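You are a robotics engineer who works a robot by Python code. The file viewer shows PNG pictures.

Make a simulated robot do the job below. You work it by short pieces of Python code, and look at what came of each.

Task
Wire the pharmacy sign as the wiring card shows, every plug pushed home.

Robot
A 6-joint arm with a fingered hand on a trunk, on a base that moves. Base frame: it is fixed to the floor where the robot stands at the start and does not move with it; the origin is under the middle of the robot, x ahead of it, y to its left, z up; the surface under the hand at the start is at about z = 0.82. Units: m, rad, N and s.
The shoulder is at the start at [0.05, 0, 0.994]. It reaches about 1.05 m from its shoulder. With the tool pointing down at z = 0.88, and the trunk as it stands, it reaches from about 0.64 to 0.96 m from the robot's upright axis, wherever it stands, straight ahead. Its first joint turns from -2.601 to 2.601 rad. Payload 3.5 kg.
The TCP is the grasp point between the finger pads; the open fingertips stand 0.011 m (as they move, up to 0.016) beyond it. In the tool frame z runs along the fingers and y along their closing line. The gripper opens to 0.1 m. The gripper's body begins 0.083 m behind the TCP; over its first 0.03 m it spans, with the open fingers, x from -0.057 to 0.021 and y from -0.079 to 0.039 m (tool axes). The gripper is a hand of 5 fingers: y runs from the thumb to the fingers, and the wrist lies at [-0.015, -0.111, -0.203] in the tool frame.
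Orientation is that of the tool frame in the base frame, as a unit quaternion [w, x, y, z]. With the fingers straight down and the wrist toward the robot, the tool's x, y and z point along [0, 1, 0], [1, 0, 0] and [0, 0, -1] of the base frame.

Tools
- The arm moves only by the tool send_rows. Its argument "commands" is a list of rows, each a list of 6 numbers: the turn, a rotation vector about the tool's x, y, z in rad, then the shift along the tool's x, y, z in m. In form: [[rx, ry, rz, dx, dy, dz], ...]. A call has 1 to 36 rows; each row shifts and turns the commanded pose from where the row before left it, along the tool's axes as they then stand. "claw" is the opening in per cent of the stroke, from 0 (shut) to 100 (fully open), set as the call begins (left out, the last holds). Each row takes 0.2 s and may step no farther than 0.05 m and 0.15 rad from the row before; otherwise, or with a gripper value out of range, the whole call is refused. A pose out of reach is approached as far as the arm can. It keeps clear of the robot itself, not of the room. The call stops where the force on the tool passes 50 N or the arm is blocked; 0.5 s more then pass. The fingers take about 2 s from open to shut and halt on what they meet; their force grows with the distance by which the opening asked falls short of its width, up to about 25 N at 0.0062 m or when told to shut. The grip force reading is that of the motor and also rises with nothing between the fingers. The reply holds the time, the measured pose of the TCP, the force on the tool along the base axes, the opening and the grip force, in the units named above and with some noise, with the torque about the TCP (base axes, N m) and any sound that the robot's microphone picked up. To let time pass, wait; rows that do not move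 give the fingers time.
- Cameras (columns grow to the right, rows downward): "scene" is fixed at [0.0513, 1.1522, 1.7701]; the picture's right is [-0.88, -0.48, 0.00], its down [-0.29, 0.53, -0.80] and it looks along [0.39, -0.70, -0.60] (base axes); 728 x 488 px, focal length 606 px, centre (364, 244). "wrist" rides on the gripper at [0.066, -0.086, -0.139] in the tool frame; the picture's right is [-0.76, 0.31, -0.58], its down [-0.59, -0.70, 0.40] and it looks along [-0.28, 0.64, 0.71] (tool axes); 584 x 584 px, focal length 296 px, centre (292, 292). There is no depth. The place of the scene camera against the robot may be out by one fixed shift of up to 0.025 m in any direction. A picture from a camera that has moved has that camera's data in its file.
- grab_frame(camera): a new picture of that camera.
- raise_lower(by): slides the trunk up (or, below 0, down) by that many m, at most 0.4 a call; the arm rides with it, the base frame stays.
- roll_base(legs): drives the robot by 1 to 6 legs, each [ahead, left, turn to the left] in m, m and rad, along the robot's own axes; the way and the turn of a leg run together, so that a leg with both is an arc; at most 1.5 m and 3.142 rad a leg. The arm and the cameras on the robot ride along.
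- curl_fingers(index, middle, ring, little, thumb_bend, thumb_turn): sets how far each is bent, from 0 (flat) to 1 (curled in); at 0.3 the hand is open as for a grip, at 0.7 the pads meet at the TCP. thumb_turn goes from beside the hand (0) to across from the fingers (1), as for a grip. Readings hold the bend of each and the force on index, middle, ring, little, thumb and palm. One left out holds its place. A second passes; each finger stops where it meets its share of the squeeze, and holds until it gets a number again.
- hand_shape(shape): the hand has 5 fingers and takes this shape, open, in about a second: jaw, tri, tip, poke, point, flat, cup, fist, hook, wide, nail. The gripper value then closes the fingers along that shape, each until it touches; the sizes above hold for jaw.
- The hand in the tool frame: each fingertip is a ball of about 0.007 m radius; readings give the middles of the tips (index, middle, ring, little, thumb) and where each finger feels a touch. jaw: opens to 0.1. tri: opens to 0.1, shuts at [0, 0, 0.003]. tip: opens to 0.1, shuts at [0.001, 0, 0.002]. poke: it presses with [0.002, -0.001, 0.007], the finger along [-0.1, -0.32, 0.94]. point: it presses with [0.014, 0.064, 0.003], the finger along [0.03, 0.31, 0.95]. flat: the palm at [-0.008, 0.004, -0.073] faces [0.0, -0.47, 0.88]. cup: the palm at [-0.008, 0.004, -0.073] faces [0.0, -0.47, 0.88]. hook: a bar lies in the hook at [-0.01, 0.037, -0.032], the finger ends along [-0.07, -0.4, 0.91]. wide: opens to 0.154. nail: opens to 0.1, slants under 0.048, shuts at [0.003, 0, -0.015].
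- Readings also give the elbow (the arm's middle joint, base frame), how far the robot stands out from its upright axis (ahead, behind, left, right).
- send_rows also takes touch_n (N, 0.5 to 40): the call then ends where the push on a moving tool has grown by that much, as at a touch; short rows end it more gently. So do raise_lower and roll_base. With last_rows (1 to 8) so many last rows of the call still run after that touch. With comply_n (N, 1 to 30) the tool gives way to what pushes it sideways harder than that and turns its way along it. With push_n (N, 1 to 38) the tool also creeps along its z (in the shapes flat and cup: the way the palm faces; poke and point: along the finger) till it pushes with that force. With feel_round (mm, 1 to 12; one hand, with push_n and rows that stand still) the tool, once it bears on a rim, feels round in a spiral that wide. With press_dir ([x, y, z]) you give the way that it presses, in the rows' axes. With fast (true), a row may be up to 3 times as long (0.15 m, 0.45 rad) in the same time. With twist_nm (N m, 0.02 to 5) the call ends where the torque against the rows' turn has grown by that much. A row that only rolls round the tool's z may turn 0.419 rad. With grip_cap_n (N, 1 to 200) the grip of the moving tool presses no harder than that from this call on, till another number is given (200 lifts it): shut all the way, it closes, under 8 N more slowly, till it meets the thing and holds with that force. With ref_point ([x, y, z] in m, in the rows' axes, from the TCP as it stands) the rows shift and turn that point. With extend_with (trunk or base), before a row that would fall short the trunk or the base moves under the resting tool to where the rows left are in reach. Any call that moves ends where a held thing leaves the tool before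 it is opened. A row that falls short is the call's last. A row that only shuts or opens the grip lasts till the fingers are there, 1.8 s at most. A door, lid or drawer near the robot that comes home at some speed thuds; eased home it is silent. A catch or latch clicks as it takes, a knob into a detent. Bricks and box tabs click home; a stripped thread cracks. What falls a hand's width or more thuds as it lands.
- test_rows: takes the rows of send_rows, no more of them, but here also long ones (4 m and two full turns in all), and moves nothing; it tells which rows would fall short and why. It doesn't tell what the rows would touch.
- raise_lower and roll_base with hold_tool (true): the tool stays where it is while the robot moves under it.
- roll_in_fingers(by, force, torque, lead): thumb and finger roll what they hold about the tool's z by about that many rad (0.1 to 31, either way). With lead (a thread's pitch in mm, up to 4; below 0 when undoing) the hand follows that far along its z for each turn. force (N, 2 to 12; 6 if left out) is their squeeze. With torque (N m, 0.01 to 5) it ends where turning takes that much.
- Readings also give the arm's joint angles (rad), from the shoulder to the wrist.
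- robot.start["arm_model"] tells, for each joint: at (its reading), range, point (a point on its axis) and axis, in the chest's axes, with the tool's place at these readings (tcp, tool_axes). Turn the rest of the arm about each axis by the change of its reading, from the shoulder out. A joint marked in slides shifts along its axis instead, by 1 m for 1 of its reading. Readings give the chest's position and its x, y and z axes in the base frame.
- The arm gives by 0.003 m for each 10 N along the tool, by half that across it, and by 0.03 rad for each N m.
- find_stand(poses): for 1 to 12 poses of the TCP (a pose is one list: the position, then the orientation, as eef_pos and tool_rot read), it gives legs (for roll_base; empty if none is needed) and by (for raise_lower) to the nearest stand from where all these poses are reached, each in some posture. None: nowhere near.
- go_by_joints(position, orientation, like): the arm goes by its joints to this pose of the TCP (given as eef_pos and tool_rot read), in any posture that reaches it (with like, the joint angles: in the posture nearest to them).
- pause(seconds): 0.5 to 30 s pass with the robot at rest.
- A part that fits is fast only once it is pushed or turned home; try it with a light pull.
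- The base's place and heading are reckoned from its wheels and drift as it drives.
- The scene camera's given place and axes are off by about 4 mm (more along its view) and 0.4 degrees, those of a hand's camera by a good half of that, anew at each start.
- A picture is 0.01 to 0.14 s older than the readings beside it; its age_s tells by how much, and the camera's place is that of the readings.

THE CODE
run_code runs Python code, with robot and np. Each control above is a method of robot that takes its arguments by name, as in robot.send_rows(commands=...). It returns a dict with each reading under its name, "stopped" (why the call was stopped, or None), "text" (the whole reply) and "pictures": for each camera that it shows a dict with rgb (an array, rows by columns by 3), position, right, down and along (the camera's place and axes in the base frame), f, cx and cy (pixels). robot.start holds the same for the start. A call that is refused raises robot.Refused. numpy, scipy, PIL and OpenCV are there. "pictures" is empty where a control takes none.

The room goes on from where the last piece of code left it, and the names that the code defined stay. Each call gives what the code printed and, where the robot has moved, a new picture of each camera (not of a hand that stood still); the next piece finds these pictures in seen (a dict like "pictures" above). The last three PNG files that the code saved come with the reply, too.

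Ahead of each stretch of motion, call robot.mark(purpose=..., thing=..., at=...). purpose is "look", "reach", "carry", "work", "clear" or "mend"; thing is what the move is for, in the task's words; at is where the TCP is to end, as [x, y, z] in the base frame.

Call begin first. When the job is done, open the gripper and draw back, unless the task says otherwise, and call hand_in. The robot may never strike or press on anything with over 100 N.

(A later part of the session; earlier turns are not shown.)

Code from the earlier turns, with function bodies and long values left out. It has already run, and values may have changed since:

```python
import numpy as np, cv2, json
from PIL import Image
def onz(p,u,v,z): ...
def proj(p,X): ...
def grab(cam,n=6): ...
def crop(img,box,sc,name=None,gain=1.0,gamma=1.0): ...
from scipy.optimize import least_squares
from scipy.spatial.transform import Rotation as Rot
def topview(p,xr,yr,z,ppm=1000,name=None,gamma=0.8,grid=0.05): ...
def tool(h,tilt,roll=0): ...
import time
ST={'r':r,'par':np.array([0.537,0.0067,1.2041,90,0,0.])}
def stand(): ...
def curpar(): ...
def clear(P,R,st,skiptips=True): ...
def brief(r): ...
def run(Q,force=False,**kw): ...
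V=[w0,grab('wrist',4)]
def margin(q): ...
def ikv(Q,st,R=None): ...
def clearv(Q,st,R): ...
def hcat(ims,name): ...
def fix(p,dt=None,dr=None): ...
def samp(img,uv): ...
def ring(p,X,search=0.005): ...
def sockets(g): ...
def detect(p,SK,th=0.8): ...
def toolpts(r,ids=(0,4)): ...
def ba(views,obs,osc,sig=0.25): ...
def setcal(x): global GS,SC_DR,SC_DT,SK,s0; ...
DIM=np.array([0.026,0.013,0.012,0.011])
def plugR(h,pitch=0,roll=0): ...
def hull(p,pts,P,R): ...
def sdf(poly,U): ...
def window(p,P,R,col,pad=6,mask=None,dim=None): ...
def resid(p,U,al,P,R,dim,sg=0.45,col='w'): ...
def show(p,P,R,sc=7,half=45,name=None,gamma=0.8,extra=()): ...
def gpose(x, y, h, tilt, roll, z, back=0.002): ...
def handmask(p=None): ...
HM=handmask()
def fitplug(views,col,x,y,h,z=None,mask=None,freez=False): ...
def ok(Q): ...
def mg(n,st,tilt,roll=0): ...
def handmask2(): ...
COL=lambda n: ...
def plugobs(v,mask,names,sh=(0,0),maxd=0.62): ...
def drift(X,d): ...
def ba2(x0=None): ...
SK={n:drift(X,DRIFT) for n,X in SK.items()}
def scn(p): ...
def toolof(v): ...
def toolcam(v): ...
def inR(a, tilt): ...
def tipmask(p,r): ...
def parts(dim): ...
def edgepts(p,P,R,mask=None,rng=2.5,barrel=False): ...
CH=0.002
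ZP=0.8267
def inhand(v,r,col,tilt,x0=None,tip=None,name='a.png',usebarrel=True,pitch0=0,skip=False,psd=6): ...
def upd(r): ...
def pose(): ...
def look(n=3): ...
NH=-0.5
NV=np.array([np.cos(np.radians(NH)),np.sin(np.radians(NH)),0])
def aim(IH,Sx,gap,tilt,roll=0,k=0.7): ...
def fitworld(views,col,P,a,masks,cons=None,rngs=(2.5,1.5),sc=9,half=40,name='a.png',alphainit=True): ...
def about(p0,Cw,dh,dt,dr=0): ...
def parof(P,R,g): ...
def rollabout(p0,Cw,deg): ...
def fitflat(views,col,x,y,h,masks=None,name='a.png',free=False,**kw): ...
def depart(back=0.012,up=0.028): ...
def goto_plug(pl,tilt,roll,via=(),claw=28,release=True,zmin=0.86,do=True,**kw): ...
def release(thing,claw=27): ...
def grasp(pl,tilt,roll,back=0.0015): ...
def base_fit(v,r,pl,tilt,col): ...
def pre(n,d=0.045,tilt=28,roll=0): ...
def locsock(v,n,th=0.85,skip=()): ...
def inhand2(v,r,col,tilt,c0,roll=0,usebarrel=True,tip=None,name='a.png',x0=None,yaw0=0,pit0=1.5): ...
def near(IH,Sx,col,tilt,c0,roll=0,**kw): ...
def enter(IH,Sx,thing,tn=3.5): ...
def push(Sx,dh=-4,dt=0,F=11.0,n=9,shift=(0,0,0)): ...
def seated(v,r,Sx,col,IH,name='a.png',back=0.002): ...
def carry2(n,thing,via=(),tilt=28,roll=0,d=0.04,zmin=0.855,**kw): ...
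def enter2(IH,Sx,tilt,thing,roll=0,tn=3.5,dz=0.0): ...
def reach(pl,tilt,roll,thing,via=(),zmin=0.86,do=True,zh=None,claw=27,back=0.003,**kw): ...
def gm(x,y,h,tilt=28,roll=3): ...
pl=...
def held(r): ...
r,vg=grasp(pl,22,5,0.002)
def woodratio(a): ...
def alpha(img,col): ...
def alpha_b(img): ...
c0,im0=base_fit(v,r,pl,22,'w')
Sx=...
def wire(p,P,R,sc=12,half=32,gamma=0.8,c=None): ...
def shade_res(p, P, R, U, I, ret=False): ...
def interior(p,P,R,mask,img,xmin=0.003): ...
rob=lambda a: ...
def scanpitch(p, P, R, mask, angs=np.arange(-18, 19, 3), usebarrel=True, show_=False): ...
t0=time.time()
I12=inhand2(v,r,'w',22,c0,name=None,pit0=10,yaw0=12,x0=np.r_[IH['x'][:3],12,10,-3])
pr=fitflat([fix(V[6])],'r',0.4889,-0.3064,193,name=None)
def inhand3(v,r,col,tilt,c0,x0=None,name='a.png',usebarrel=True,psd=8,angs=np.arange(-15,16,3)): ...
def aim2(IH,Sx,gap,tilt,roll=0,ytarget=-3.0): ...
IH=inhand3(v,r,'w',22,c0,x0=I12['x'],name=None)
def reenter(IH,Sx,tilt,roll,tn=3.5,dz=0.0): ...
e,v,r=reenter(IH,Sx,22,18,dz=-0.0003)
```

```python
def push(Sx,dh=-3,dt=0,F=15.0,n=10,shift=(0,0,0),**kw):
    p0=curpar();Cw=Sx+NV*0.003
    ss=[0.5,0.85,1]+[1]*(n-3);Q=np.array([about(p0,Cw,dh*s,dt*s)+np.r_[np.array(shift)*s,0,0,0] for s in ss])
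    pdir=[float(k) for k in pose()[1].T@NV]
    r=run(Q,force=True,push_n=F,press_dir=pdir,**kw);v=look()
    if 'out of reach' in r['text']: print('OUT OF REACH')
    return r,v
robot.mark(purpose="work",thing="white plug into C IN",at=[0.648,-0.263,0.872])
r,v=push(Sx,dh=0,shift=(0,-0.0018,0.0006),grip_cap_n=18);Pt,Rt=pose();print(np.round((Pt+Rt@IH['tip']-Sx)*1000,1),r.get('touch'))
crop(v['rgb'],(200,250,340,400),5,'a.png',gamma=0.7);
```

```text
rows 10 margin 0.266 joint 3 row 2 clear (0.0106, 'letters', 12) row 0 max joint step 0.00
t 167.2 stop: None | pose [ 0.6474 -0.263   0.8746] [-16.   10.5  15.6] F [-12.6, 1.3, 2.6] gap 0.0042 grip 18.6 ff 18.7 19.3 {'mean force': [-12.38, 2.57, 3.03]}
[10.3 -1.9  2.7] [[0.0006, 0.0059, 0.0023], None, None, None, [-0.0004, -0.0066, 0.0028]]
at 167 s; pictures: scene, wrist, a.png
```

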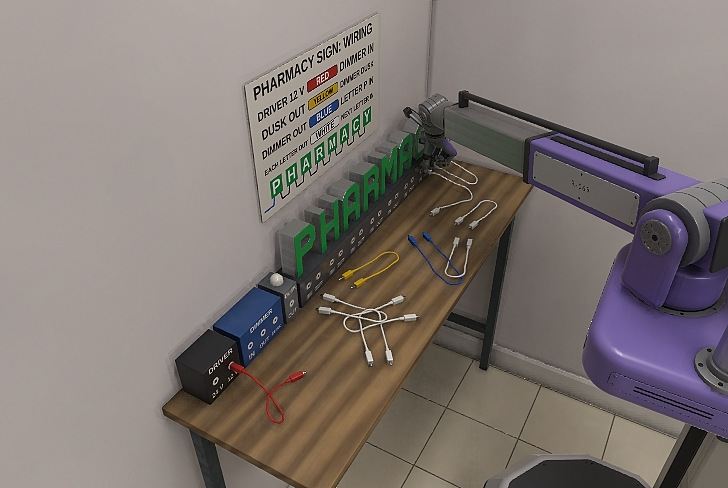

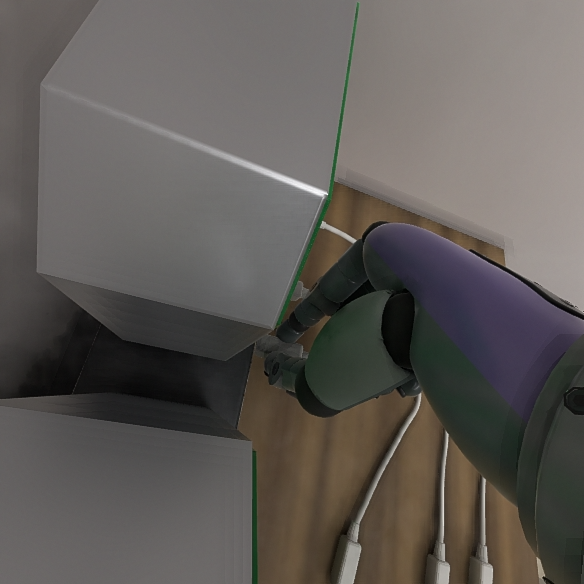

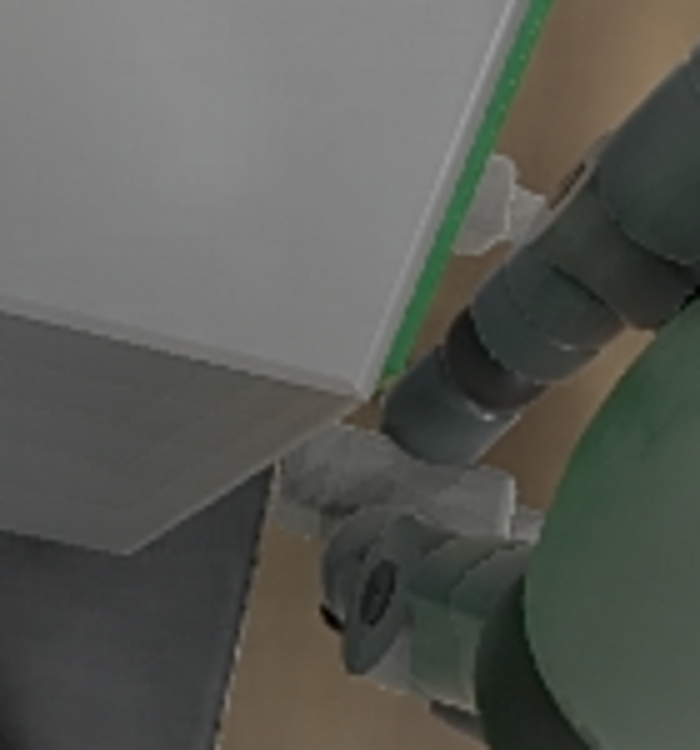

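```python
def pinchrel(r,Sx):
    Pt,Rt=pose();m=Pt+Rt@((np.array(r['touch'][0])+r['touch'][4])/2);print('pinch-socket mm',np.round((m-Sx)*1000,1));return m-Sx
pinchrel(r,Sx)
r,v=push(Sx,dh=10,shift=(0,0,-0.001),n=9);pinchrel(r,Sx);print(r.get('touch'))
crop(v['rgb'],(200,250,340,400),5,'a.png',gamma=0.7);
```

```text
pinch-socket mm [-19.8   1.8   8.2]
rows 9 margin 0.231 joint 3 row 0 clear (0.013, 'letters', 12) row 2 max joint step 0.07
t 169.2 stop: None | pose [ 0.6511 -0.2664  0.8733] [-6.3 10.5 15.6] F [-14.1, 3.4, 2.6] gap 0.0036 grip 17.5 ff 17.9 21.5 {'mean force': [-11.75, 3.17, 2.11], 'heard': 'snap'}
pinch-socket mm [-16.   -0.3   6. ]
[[0.0005, 0.0054, 0.0023], None, None, None, [0.0004, -0.0054, 0.0035]]
at 169 s; pictures: scene, wrist, a.png
```

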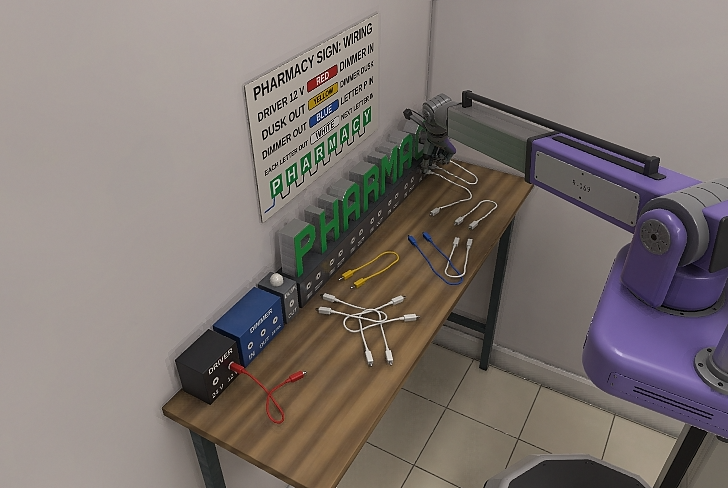

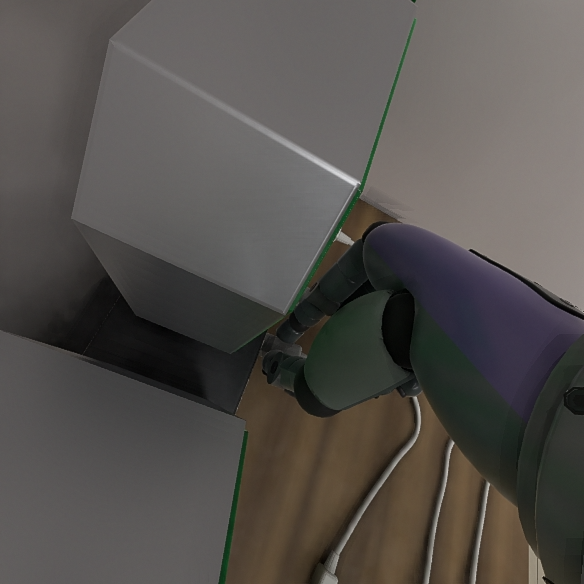

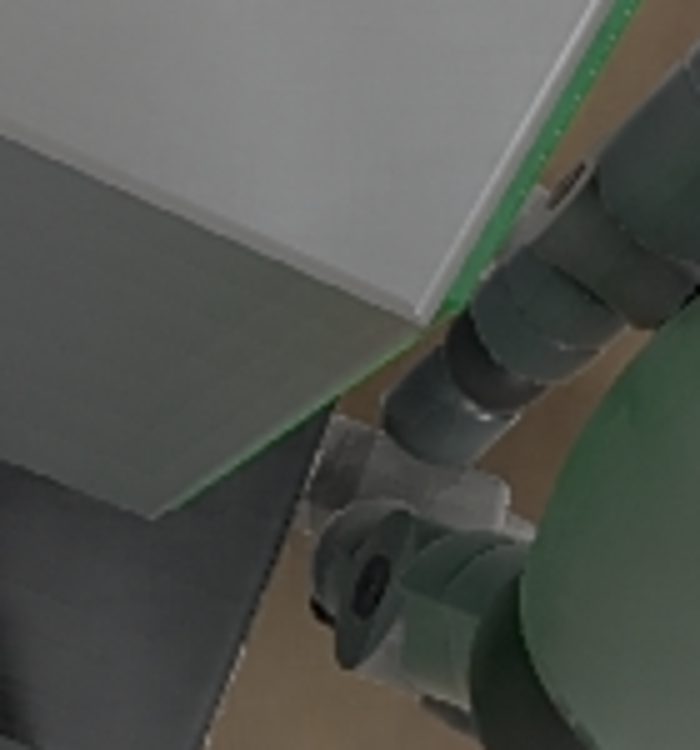

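```python
release("white plug in C IN");v=look();sv=scn(grab('scene',8))
X=onz(sv,435,212,ZP);print(X)
topview(sv,(0.40,0.68),(-0.33,0.10),ZP,2400,'a.png');
```

```text
t 172.4 stop: None | pose [ 0.6446 -0.2655  0.8962] [-6.2 10.9 15.7] F [0.6, 1.0, -0.1] gap 0.0261 grip 0.0 ff 0.0 0.0 {}
[ 0.5671 -0.1392  0.8267]
at 172 s; pictures: scene, wrist, a.png
```

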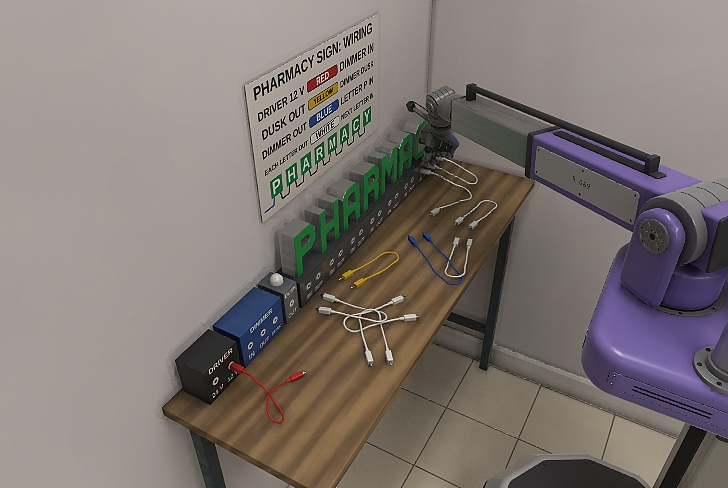

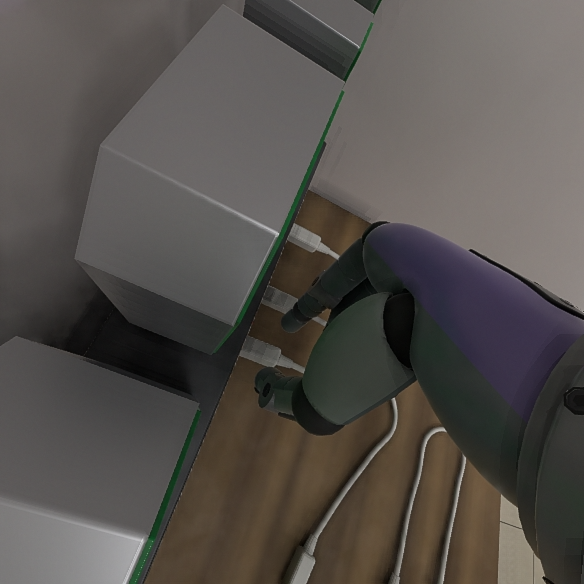

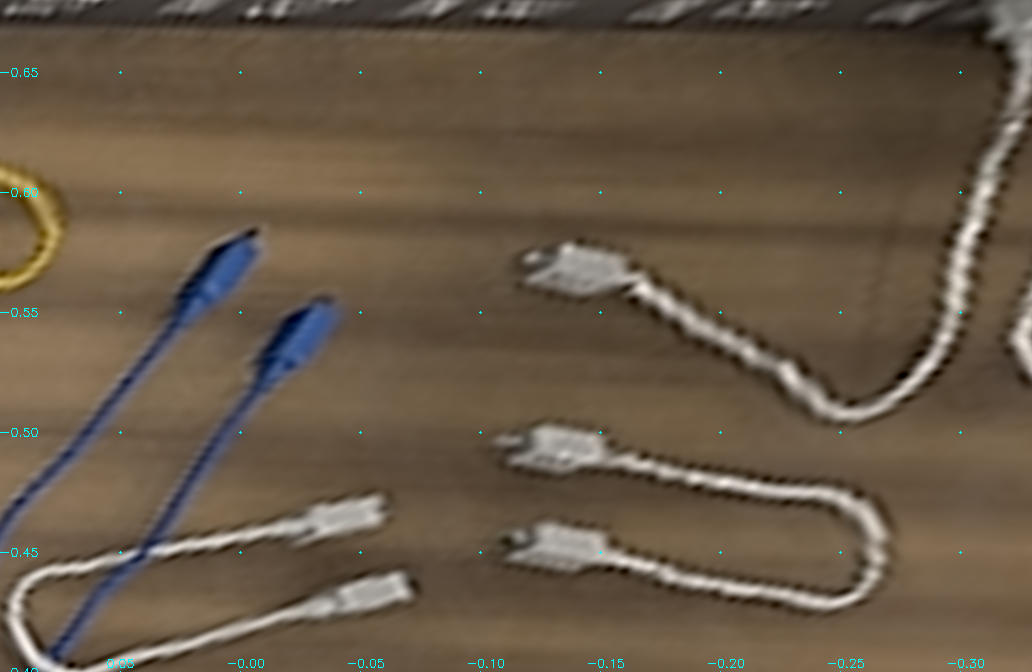

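```python
pl=fitflat([sv],'w',0.568,-0.142,75,name=None)
r=reach(pl,28,2,"white lead for A OUT to C IN, second plug",via=[(0.615,-0.225,0.90,22,20,8)],back=0.002,claw=28);v=look()
pl=fitflat([fix(v)],'w',*pl,half=55,sc=6);VF=v
```

```text
flat [ 0.5677 -0.1388  0.8267] [77.6 -0.  -0. ]
rows 13 margin 0.366 joint 3 row 0 clear (0.0284, 'base', 2) row 0 max joint step 0.23
rows 13 margin 0.366 joint 3 row 0 clear (0.0284, 'base', 2) row 0 max joint step 0.23
t 175.3 stop: None | pose [ 0.5649 -0.1423  0.8523] [77.5 28.1  2. ] F [0.3, 0.5, -0.1] gap 0.026 grip 0.1 ff 0.1 0.0 {}
flat [ 0.5664 -0.1408  0.8267] [77. -0. -0.]
at 175 s; pictures: scene, wrist, a.png
```

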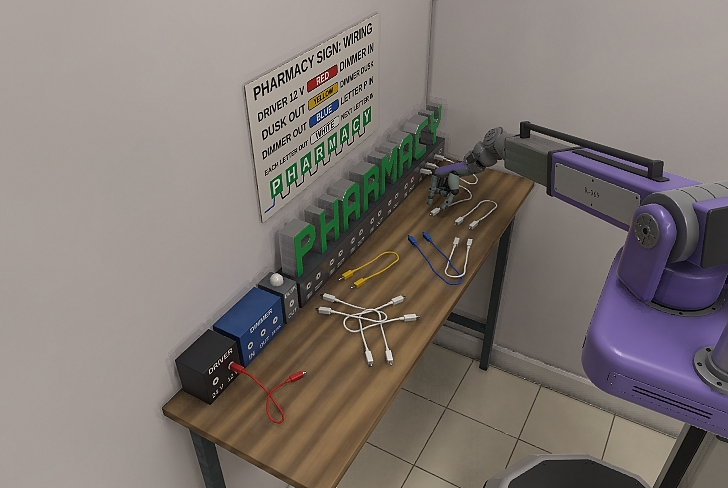

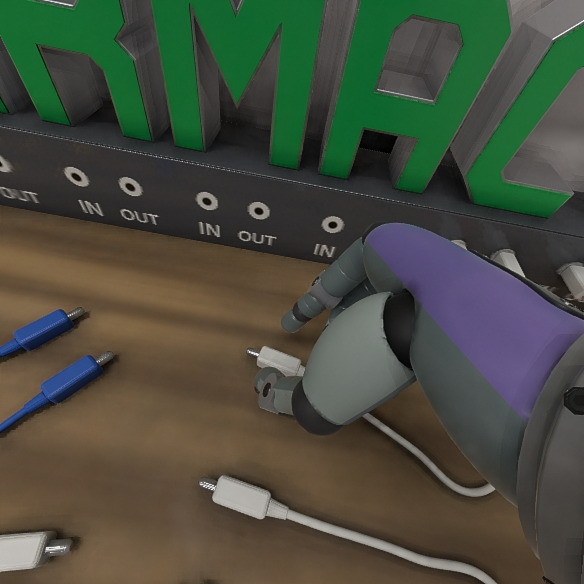

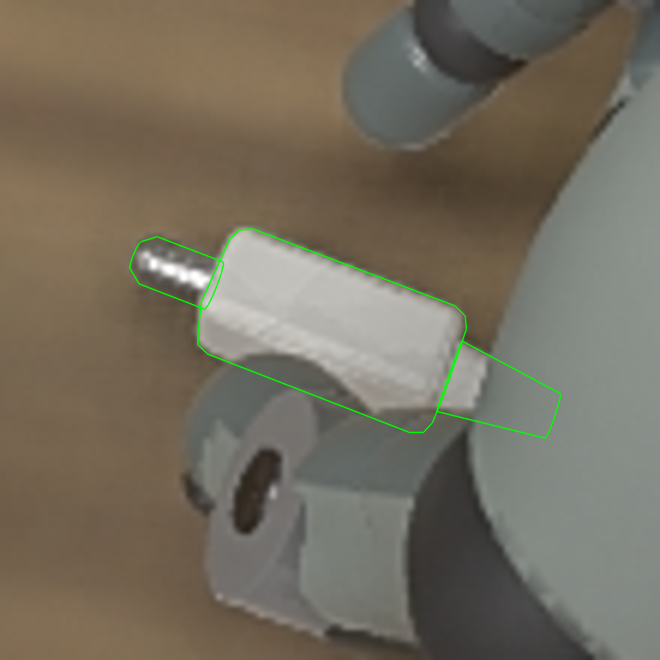

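```python
def grasp(pl,tilt,roll,back=0.002,cap=15,down=0.001):
    Q=np.array([gpose(*pl,tilt,roll,z,back) for z in (0.841,0.835,0.8315,0.829,0.827)])
    r=run(Q,touch_n=2.0,force=True);tp=toolpts(r);print('tips',tp[:,2])
    if tp[1,2]>0.834 or tp[0,2]>0.832: raise Exception('tips stopped high')
    vg=look(2);dn=pose()[1].T@np.array([0,0,-down])
    r=upd(robot.send_rows(commands=[[0,0,0]+[float(k) for k in dn]]+[[0.0]*6]*5,claw=0,grip_cap_n=cap));brief(r);print(r.get('touch'),r['fingertips'][0],r['fingertips'][4])
    return r,vg
r,vg=grasp(pl,28,2);v=look();c0,im0=base_fit(v,r,pl,28,'w');Image.fromarray(im0).save('a.png')
```

```text
rows 5 margin 0.596 joint 1 row 4 clear (0.0137, 'table', 5) row 4 max joint step 0.01
t 177.2 stop: stopped in row 5: the force on the tool changed by as much as was asked; the commanded pose now lies on the row's line, as far along as the tool got | pose [ 0.5651 -0.1448  0.8319] [77.3 28.1  1.7] F [-0.3, -0.2, 1.0] gap 0.0265 grip 0.2 ff 0.5 0.1 {}
tips [0.8284 0.8296]
t 178.8 stop: None | pose [ 0.5649 -0.1451  0.8319] [77.2 28.1  1.9] F [-2.0, 0.2, 5.5] gap 0.0135 grip 0.1 ff 0.4 4.1 {'mean force': [-1.69, -0.1, 4.22]}
[[-0.0058, 0.0258, 0.0097], None, None, None, [-0.0043, -0.0094, 0.0123]] [-0.0002, 0.0207, 0.0032] [0.0022, -0.0087, 0.0032]
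on table: c(tool) [1.1 4.5 5.1] dyaw -8.9 roll -6.4 pinch in plug [-2.1 -2.9 -8.6]
at 179 s; pictures: scene, wrist, a.png
```

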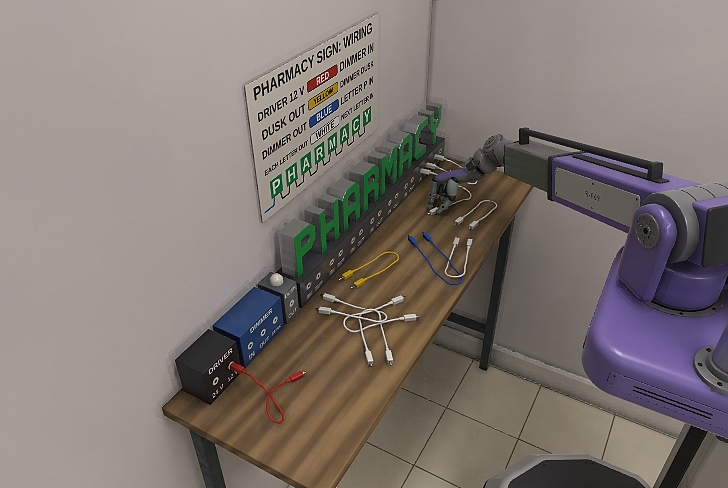

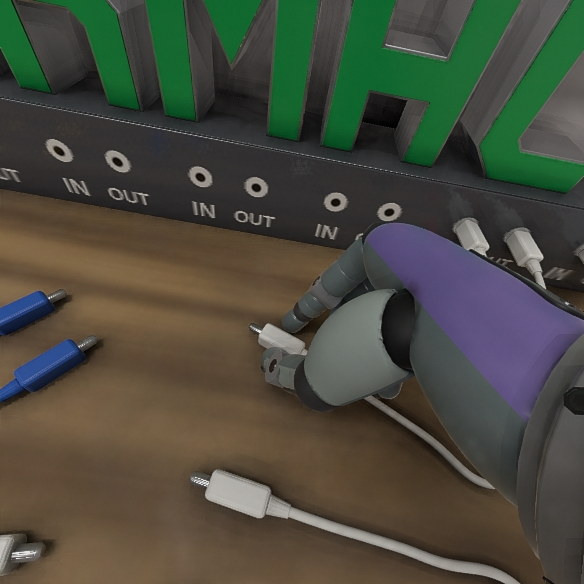

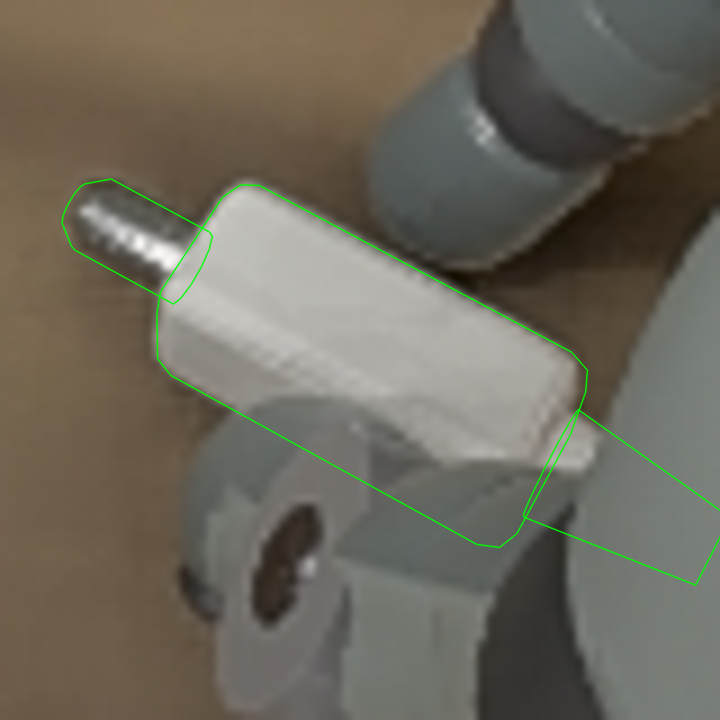

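```python
r=upd(robot.send_rows(commands=[[0.0]*6],claw=0));brief(r);print(r.get('touch'),r['fingertips'][0],r['fingertips'][4])
v=look();c0,im0=base_fit(v,r,pl,28,'w');Image.fromarray(im0).save('a.png')
```

```text
t 179.6 stop: None | pose [ 0.5649 -0.1442  0.8312] [77.2 28.1  1.9] F [-0.8, -0.3, 2.0] gap 0.0132 grip 14.6 ff 13.9 15.3 {'mean force': [-1.32, 0.02, 3.91]}
[[0.0008, 0.012, 0.0042], None, None, None, [0.0012, -0.0006, 0.0029]] [0.0014, 0.0154, 0.003] [0.0024, -0.0057, 0.0018]
on table: c(tool) [2.1 4.9 4.6] dyaw -2.8 roll -4.9 pinch in plug [-1.4 -1.   0.3]
at 180 s; pictures: scene, wrist, a.png
```

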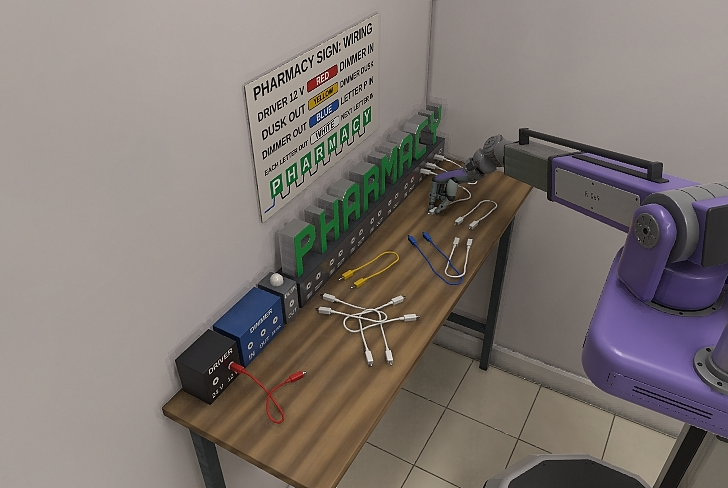

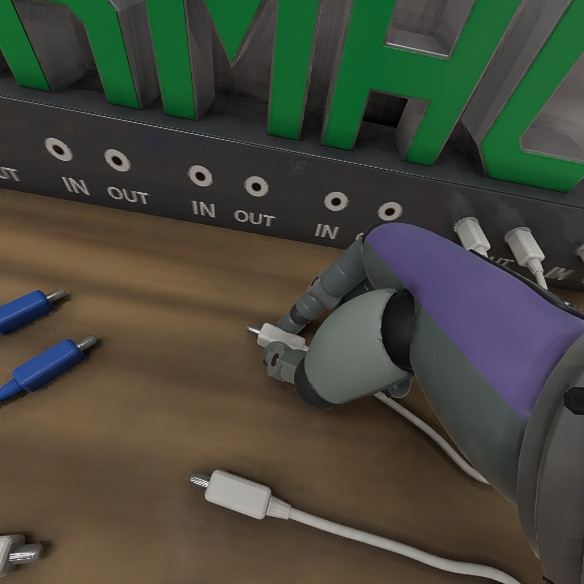

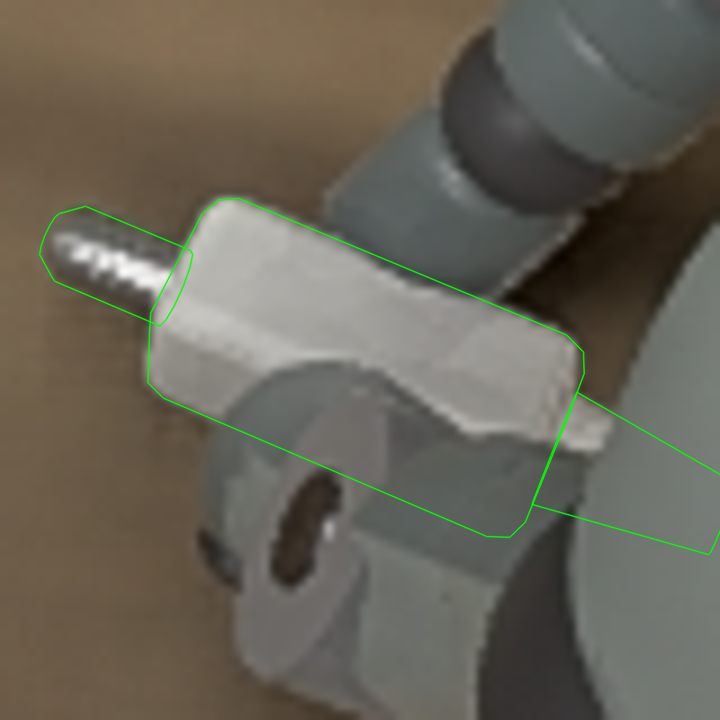

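```python
def grasp(pl,tilt,roll,back=0.002,cap=15):
    Q=np.array([gpose(*pl,tilt,roll,z,back) for z in (0.841,0.835,0.8315,0.829,0.827)])
    r=run(Q,touch_n=2.0,force=True);tp=toolpts(r);print('tips',tp[:,2])
    if tp[1,2]>0.834 or tp[0,2]>0.832: raise Exception('tips stopped high')
    vg=look(2)
    r=upd(robot.send_rows(commands=[[0.0]*6],claw=0,grip_cap_n=cap));brief(r);print(r.get('touch'),r['fingertips'][0],r['fingertips'][4])
    return r,vg
assert held(r)
r=carry2('A2out',"white lead for A OUT to C IN, second plug",via=[(0.577,-0.17,0.872,42,28,1)]);v=look(4);print(r.get('touch'))
Sx=locsock(v,'A2out');IH=inhand3(v,r,'w',28,c0)
```

```text
rows 11 margin 0.601 joint 3 row 6 clear (0.0389, 'table', 5) row 0 max joint step 0.34
rows 12 margin 0.601 joint 3 row 7 clear (0.0325, 'table', 5) row 0 max joint step 0.34
t 182.7 stop: None | pose [ 0.6026 -0.2032  0.868 ] [-0.8 28.5  0.1] F [-0.2, 0.5, -0.4] gap 0.0078 grip 6.8 ff 6.7 6.7 {}
[[0.0014, 0.011, 0.003], None, None, None, [0.0023, -0.0008, 0.0032]]
socket A2out offset mm [-0.7  1.6 -0.3] {'A2in': 0.94, 'A2out': 0.94} rms 0.42
in hand c [1.7 4.2 4.8] ypr [-6.9  3.2 -3.9] contacts [[-0.2, -7.0, 1.0], [-0.7, 4.8, 2.0]] tip [22.7  7.  14.5]
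scan {-15: np.float64(15.2), -12: np.float64(6.7), -9: np.float64(3.0), -6: np.float64(0.8), -3: np.float64(0.0), 0: np.float64(0.3), 3: np.float64(1.3), 6: np.float64(3.1), 9: np.float64(5.2), 12: np.float64(7.3), 15: np.float64(10.9)}
  final c [1.8 4.2 4.8] ypr [-7.5  2.7 -3.6] pitch sd 4.0 tip [22.7  7.2 14.7]
at 183 s; pictures: scene, wrist, a.png
```

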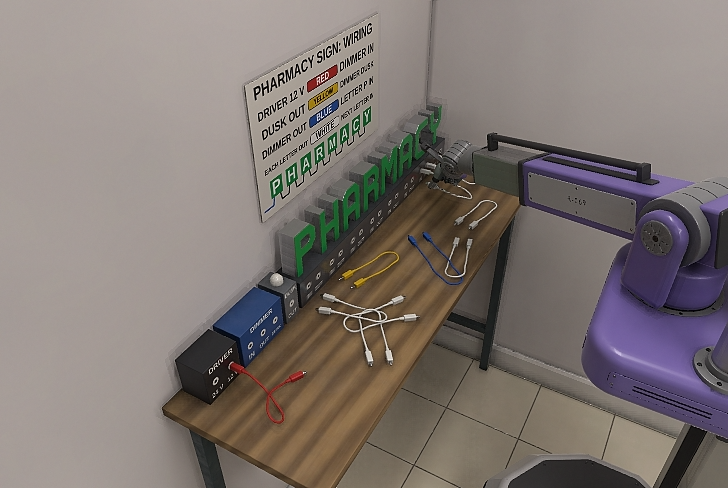

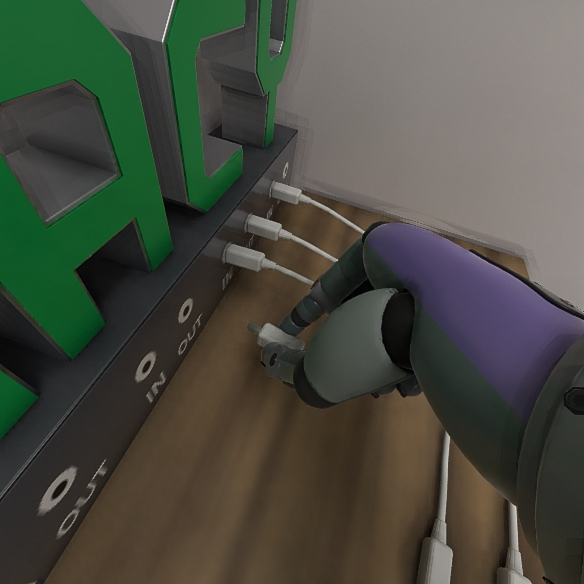

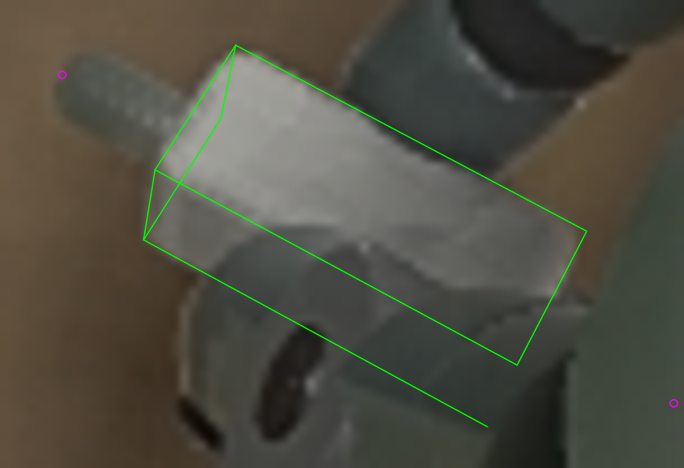

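```python
def seat(IH,Sx,c0,tilt,roll=0,cap=22):
    # centre the pinch on the socket's axis while pushing
    r=ST['r'];m=pinchrel(r,Sx);up=(pose()[1].T@np.array([0,0,1.]));hgt=np.clip((c0[2]-0.003)*0.9,0.001,0.006)
    want=plugR(NH,0,roll)@np.array([0,0,hgt]);sh=np.clip((want-m)*[0,1,1]-[0,0,0.001],-0.003,0.003)*0.8
    h=curpar()[3];dh=float(np.clip(NH-4-h,-5,8));print('shift',np.round(sh*1000,1),'dh %.1f'%dh)
    sh[1]+=0.024*np.radians(dh)
    r,v=push(Sx,dh=dh,shift=sh,grip_cap_n=cap);m=pinchrel(r,Sx);return r,v
e,v,r=enter2(IH,Sx,28,"white plug into A OUT",dz=-0.0005);im1=crop(v['rgb'],(200,280,320,400),5.5,gamma=0.7)
if e[0]>0.0018: r,v=seat(IH,Sx,c0,28)
hcat([im1,crop(v['rgb'],(200,280,320,400),5.5,gamma=0.7)],'a.png');
```

```text
rows 7 margin 0.636 joint 1 row 0 clear (0.0139, 'base', 2) row 6 max joint step 0.07
t 185.3 stop: stopped in row 7: the force on the tool changed by as much as was asked; the commanded pose now lies on the row's line, as far along as the tool got | pose [ 0.6418 -0.2012  0.868 ] [ 4.  25.9  0.1] F [0.2, -0.2, -0.2] gap 0.0123 grip 9.2 ff 7.8 7.9 {}
tip-socket mm [ 0.2 -1.4  1.3] None
at 185 s; pictures: scene, wrist, a.png
```

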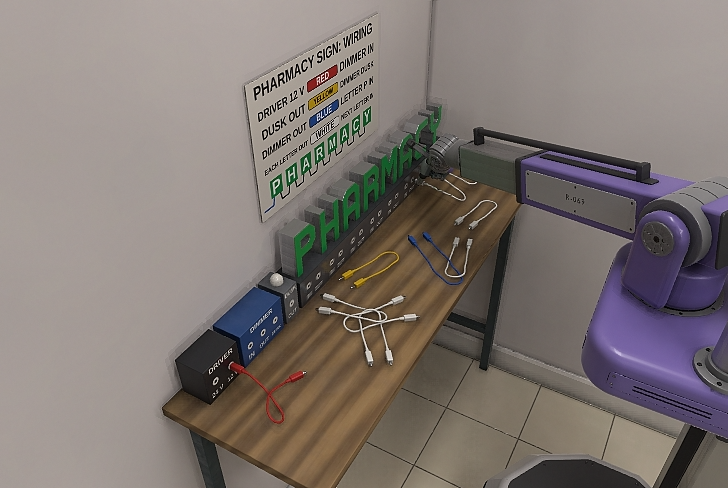

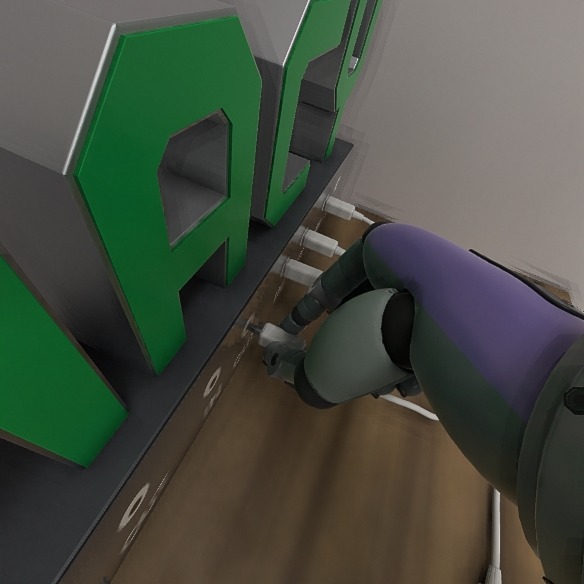

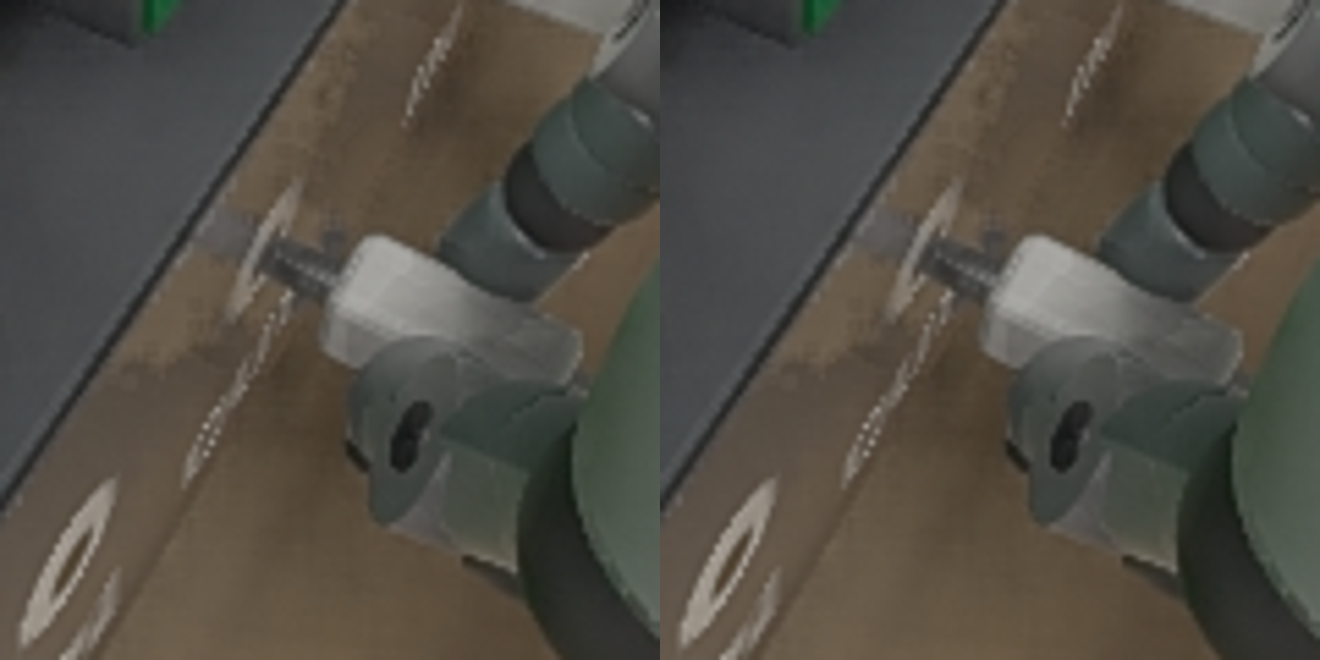

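```python
I2=inhand3(v,r,'w',28,c0,x0=IH['x'],usebarrel=False,name=None);print(r.get('touch'),r['fingertips'][0],r['fingertips'][4])
Pt,Rt=pose();print('tip-socket',np.round((Pt+Rt@I2['tip']-Sx)*1000,1));p=fix(v)
for n in ('A2in','Mout'): print(n,ring(p,SK[n]+Sx-SK['A2out']), SK[n]+Sx-SK['A2out'])
def ringdraw(p,Sx,X=(),sc=12,half=30):
    c=proj(p,Sx).astype(int);box=(int(c[0]-half+8),int(c[1]-half+5),int(c[0]+half+20),int(c[1]+half));a=np.array(crop(p['rgb'],box,sc,gamma=0.7));th=np.linspace(0,2*np.pi,40)
    for rad in (0.0033,0.0086): cv2.polylines(a,[np.round((proj(p,Sx+rad*np.stack([0*th,np.cos(th),np.sin(th)],1))-box[:2])*sc*16).astype(np.int32)],True,(0,255,0),1,cv2.LINE_AA,4)
    for x_ in X: u=(proj(p,x_)-box[:2])*sc;cv2.drawMarker(a,(int(u[0]),int(u[1])),(255,0,255),0,14,1)
    return a
hcat([I2['im'],ringdraw(p,Sx,[Pt+Rt@I2['tip']])],'a.png');
for q in (VF,vg): locsock(q,'A2out')
```

```text
in hand c [1.1 5.1 4.8] ypr [-4.9  2.  -3.5] contacts [[0.3, -6.9, 1.7], [-1.1, 4.1, 3.6]] tip [22.   7.1 15. ]
scan {-15: np.float64(6.5), -12: np.float64(3.8), -9: np.float64(1.6), -6: np.float64(0.5), -3: np.float64(0.1), 0: np.float64(0.0), 3: np.float64(0.5), 6: np.float64(1.1), 9: np.float64(2.1), 12: np.float64(3.9), 15: np.float64(6.7)}
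  final c [1.1 5.1 4.8] ypr [-4.9  2.4 -3.3] pitch sd 4.7 tip [22.1  7.1 14.8]
[[0.0018, 0.0119, 0.0028], None, None, None, [0.0019, 0.0007, 0.0015]] [0.0014, 0.0157, 0.0033] [0.0013, -0.0055, 0.0018]
tip-socket [-0.3 -1.4  0.4]
A2in (array([212.6915, 382.3474]), 0.925065815448761, array([ 0.6699, -0.1671,  0.8642])) [ 0.6699 -0.1657  0.8638]
Mout (array([134.9897, 505.9694]), 0.9197211265563965, array([ 0.6704, -0.1092,  0.8644])) [ 0.6704 -0.1076  0.8638]
socket A2out offset mm [-0.9  1.5  0.3] {'Rout': 0.95, 'Min': 0.94, 'Mout': 0.95, 'A2in': 0.95} rms 0.45
socket A2out offset mm [-0.9 -0.4 -1. ] {'Rout': 0.94, 'Min': 0.94, 'Mout': 0.94, 'A2in': 0.94, 'A2out': 0.89} rms 0.44
at 185 s; pictures: a.png
```

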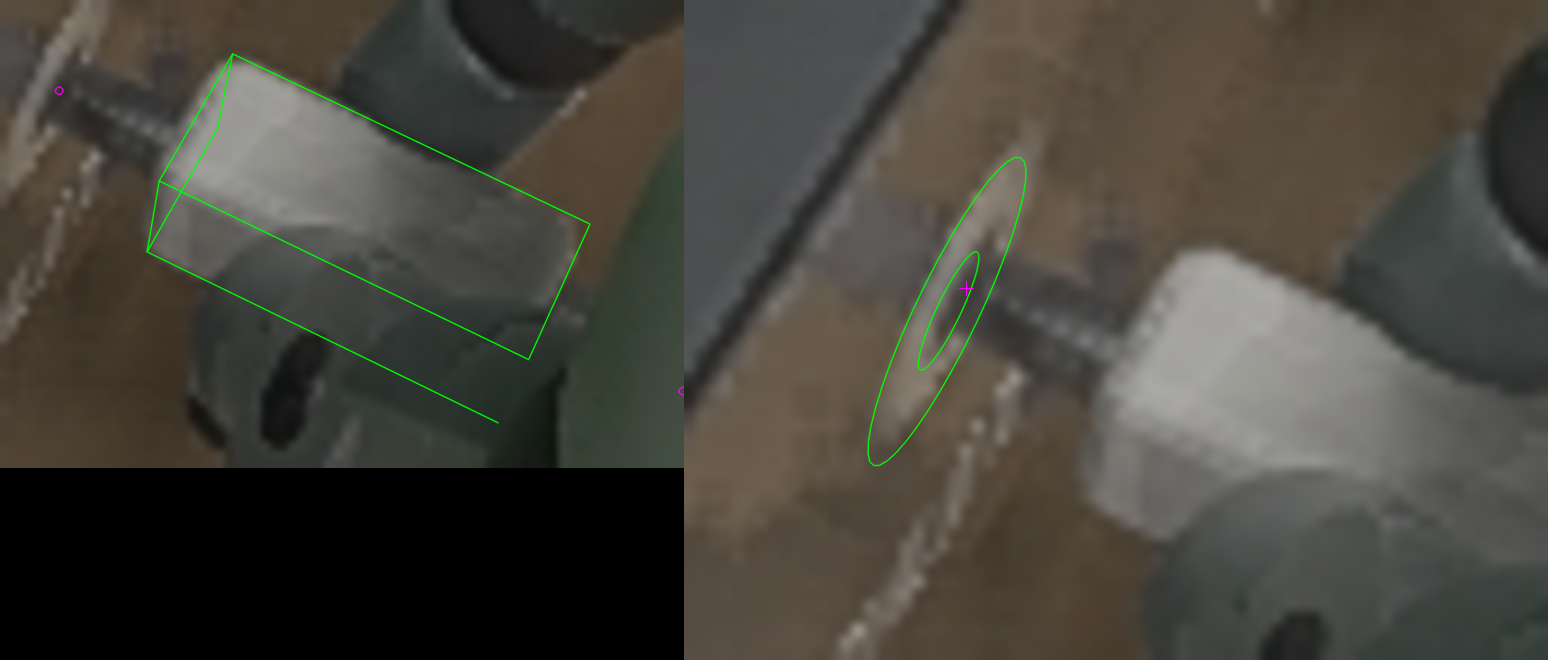

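```python
P_0=pose()[0].copy();pdir=[float(k) for k in pose()[1].T@NV]
r=upd(robot.send_rows(commands=[[0.0]*6]*5,push_n=5.0,press_dir=pdir,grip_cap_n=22));brief(r);v=look();print((pose()[0]-P_0)*1000,r.get('touch'),r['torque'])
I3=inhand3(v,r,'w',28,c0,x0=I2['x'],usebarrel=False,name=None);Pt,Rt=pose();S2=locsock(v,'A2out',skip=('A2out',))
hcat([I3['im'],ringdraw(fix(v),S2,[Pt+Rt@I3['tip']])],'a.png');print('tip-socket',np.round((Pt+Rt@I3['tip']-S2)*1000,1))
```

```text
t 186.5 stop: None | pose [ 0.6443 -0.2015  0.8672] [ 3.9 25.9  0.2] F [-1.8, 0.1, 0.8] gap 0.0073 grip 21.7 ff 19.5 20.1 {'mean force': [-2.25, 0.28, 0.7]}
[ 1.8127  0.2    -0.2499] [[0.0009, 0.0107, 0.0035], None, None, None, [0.0021, -0.0011, 0.0012]] [-0.03, 0.01, -0.03]
in hand c [1.  4.1 4.7] ypr [-6.   3.3 -2.3] contacts [[0.1, -6.6, 0.8], [-1.0, 5.0, 3.9]] tip [22.1  6.6 14.4]
scan {-15: np.float64(15.8), -12: np.float64(12.0), -9: np.float64(9.4), -6: np.float64(6.2), -3: np.float64(3.0), 0: np.float64(0.6), 3: np.float64(0.0), 6: np.float64(1.2), 9: np.float64(3.7), 12: np.float64(8.0), 15: np.float64(15.1)}
  final c [1.1 4.1 4.7] ypr [-5.3  5.4 -2.4] pitch sd 3.2 tip [22.5  6.3 13.6]
socket A2out offset mm [-0.8  0.5 -0.6] {'Mout': 0.92, 'A2in': 0.92} rms 0.48
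tip-socket [1.5 0.7 1.6]
at 187 s; pictures: scene, wrist, a.png
```

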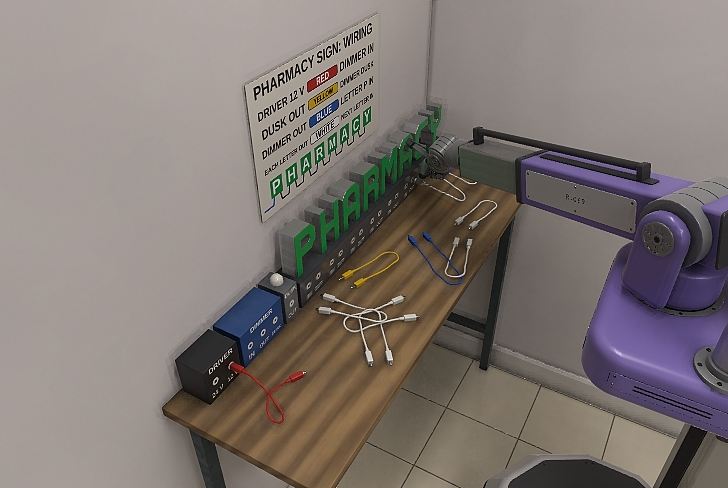

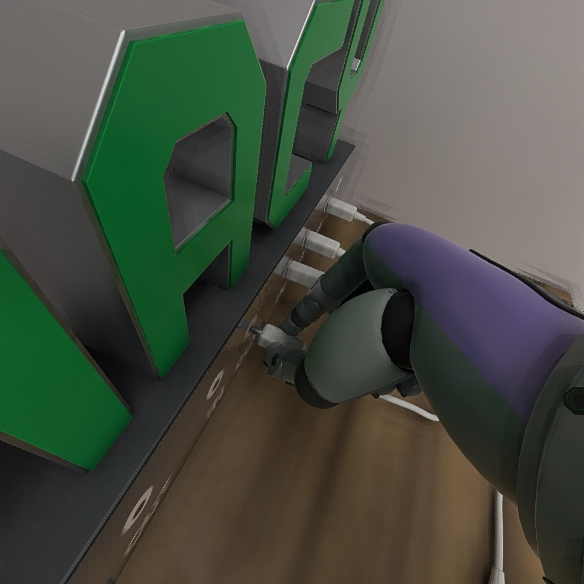

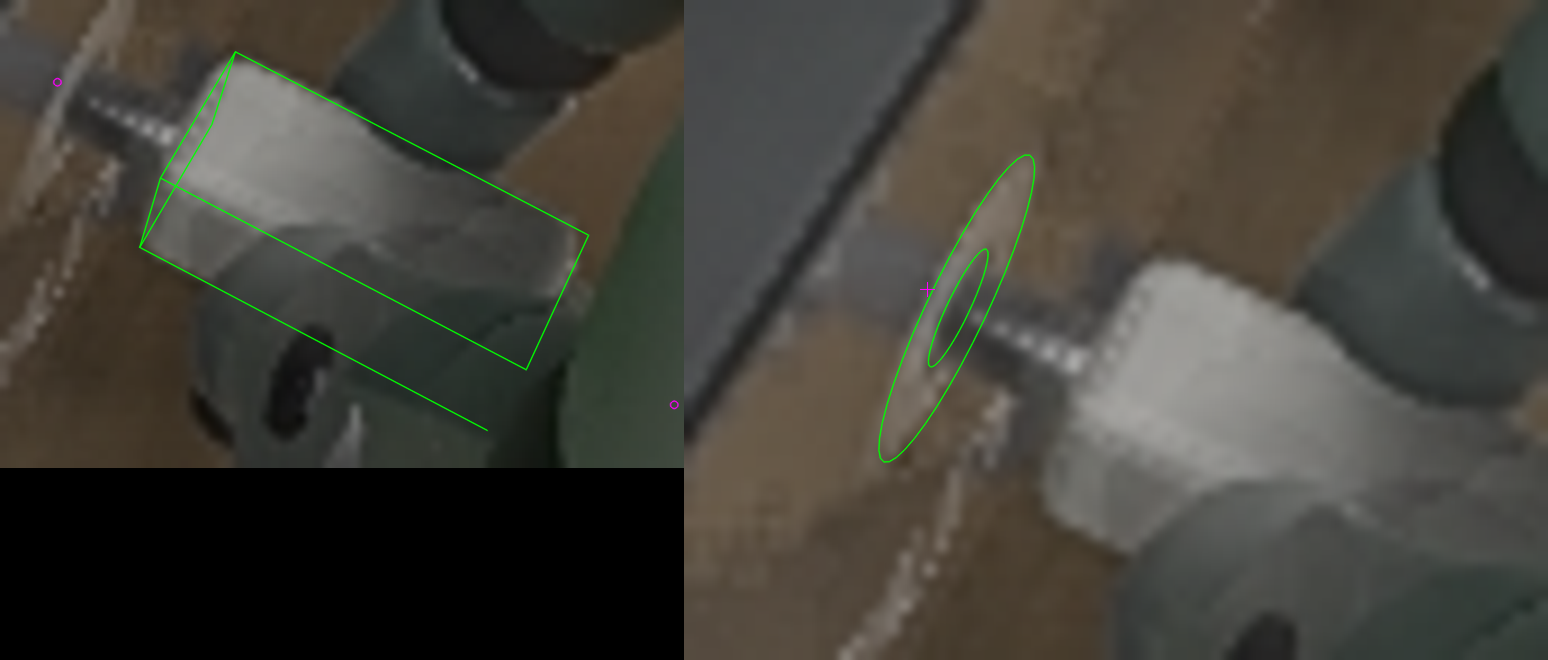

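```python
import inspect
print(curpar(), Sx)
```

```text
[ 0.6444 -0.2016  0.8677  3.9287 25.8103  0.1283] [ 0.6696 -0.2057  0.8638]
at 187 s; pictures: none, as the robot has not moved
```

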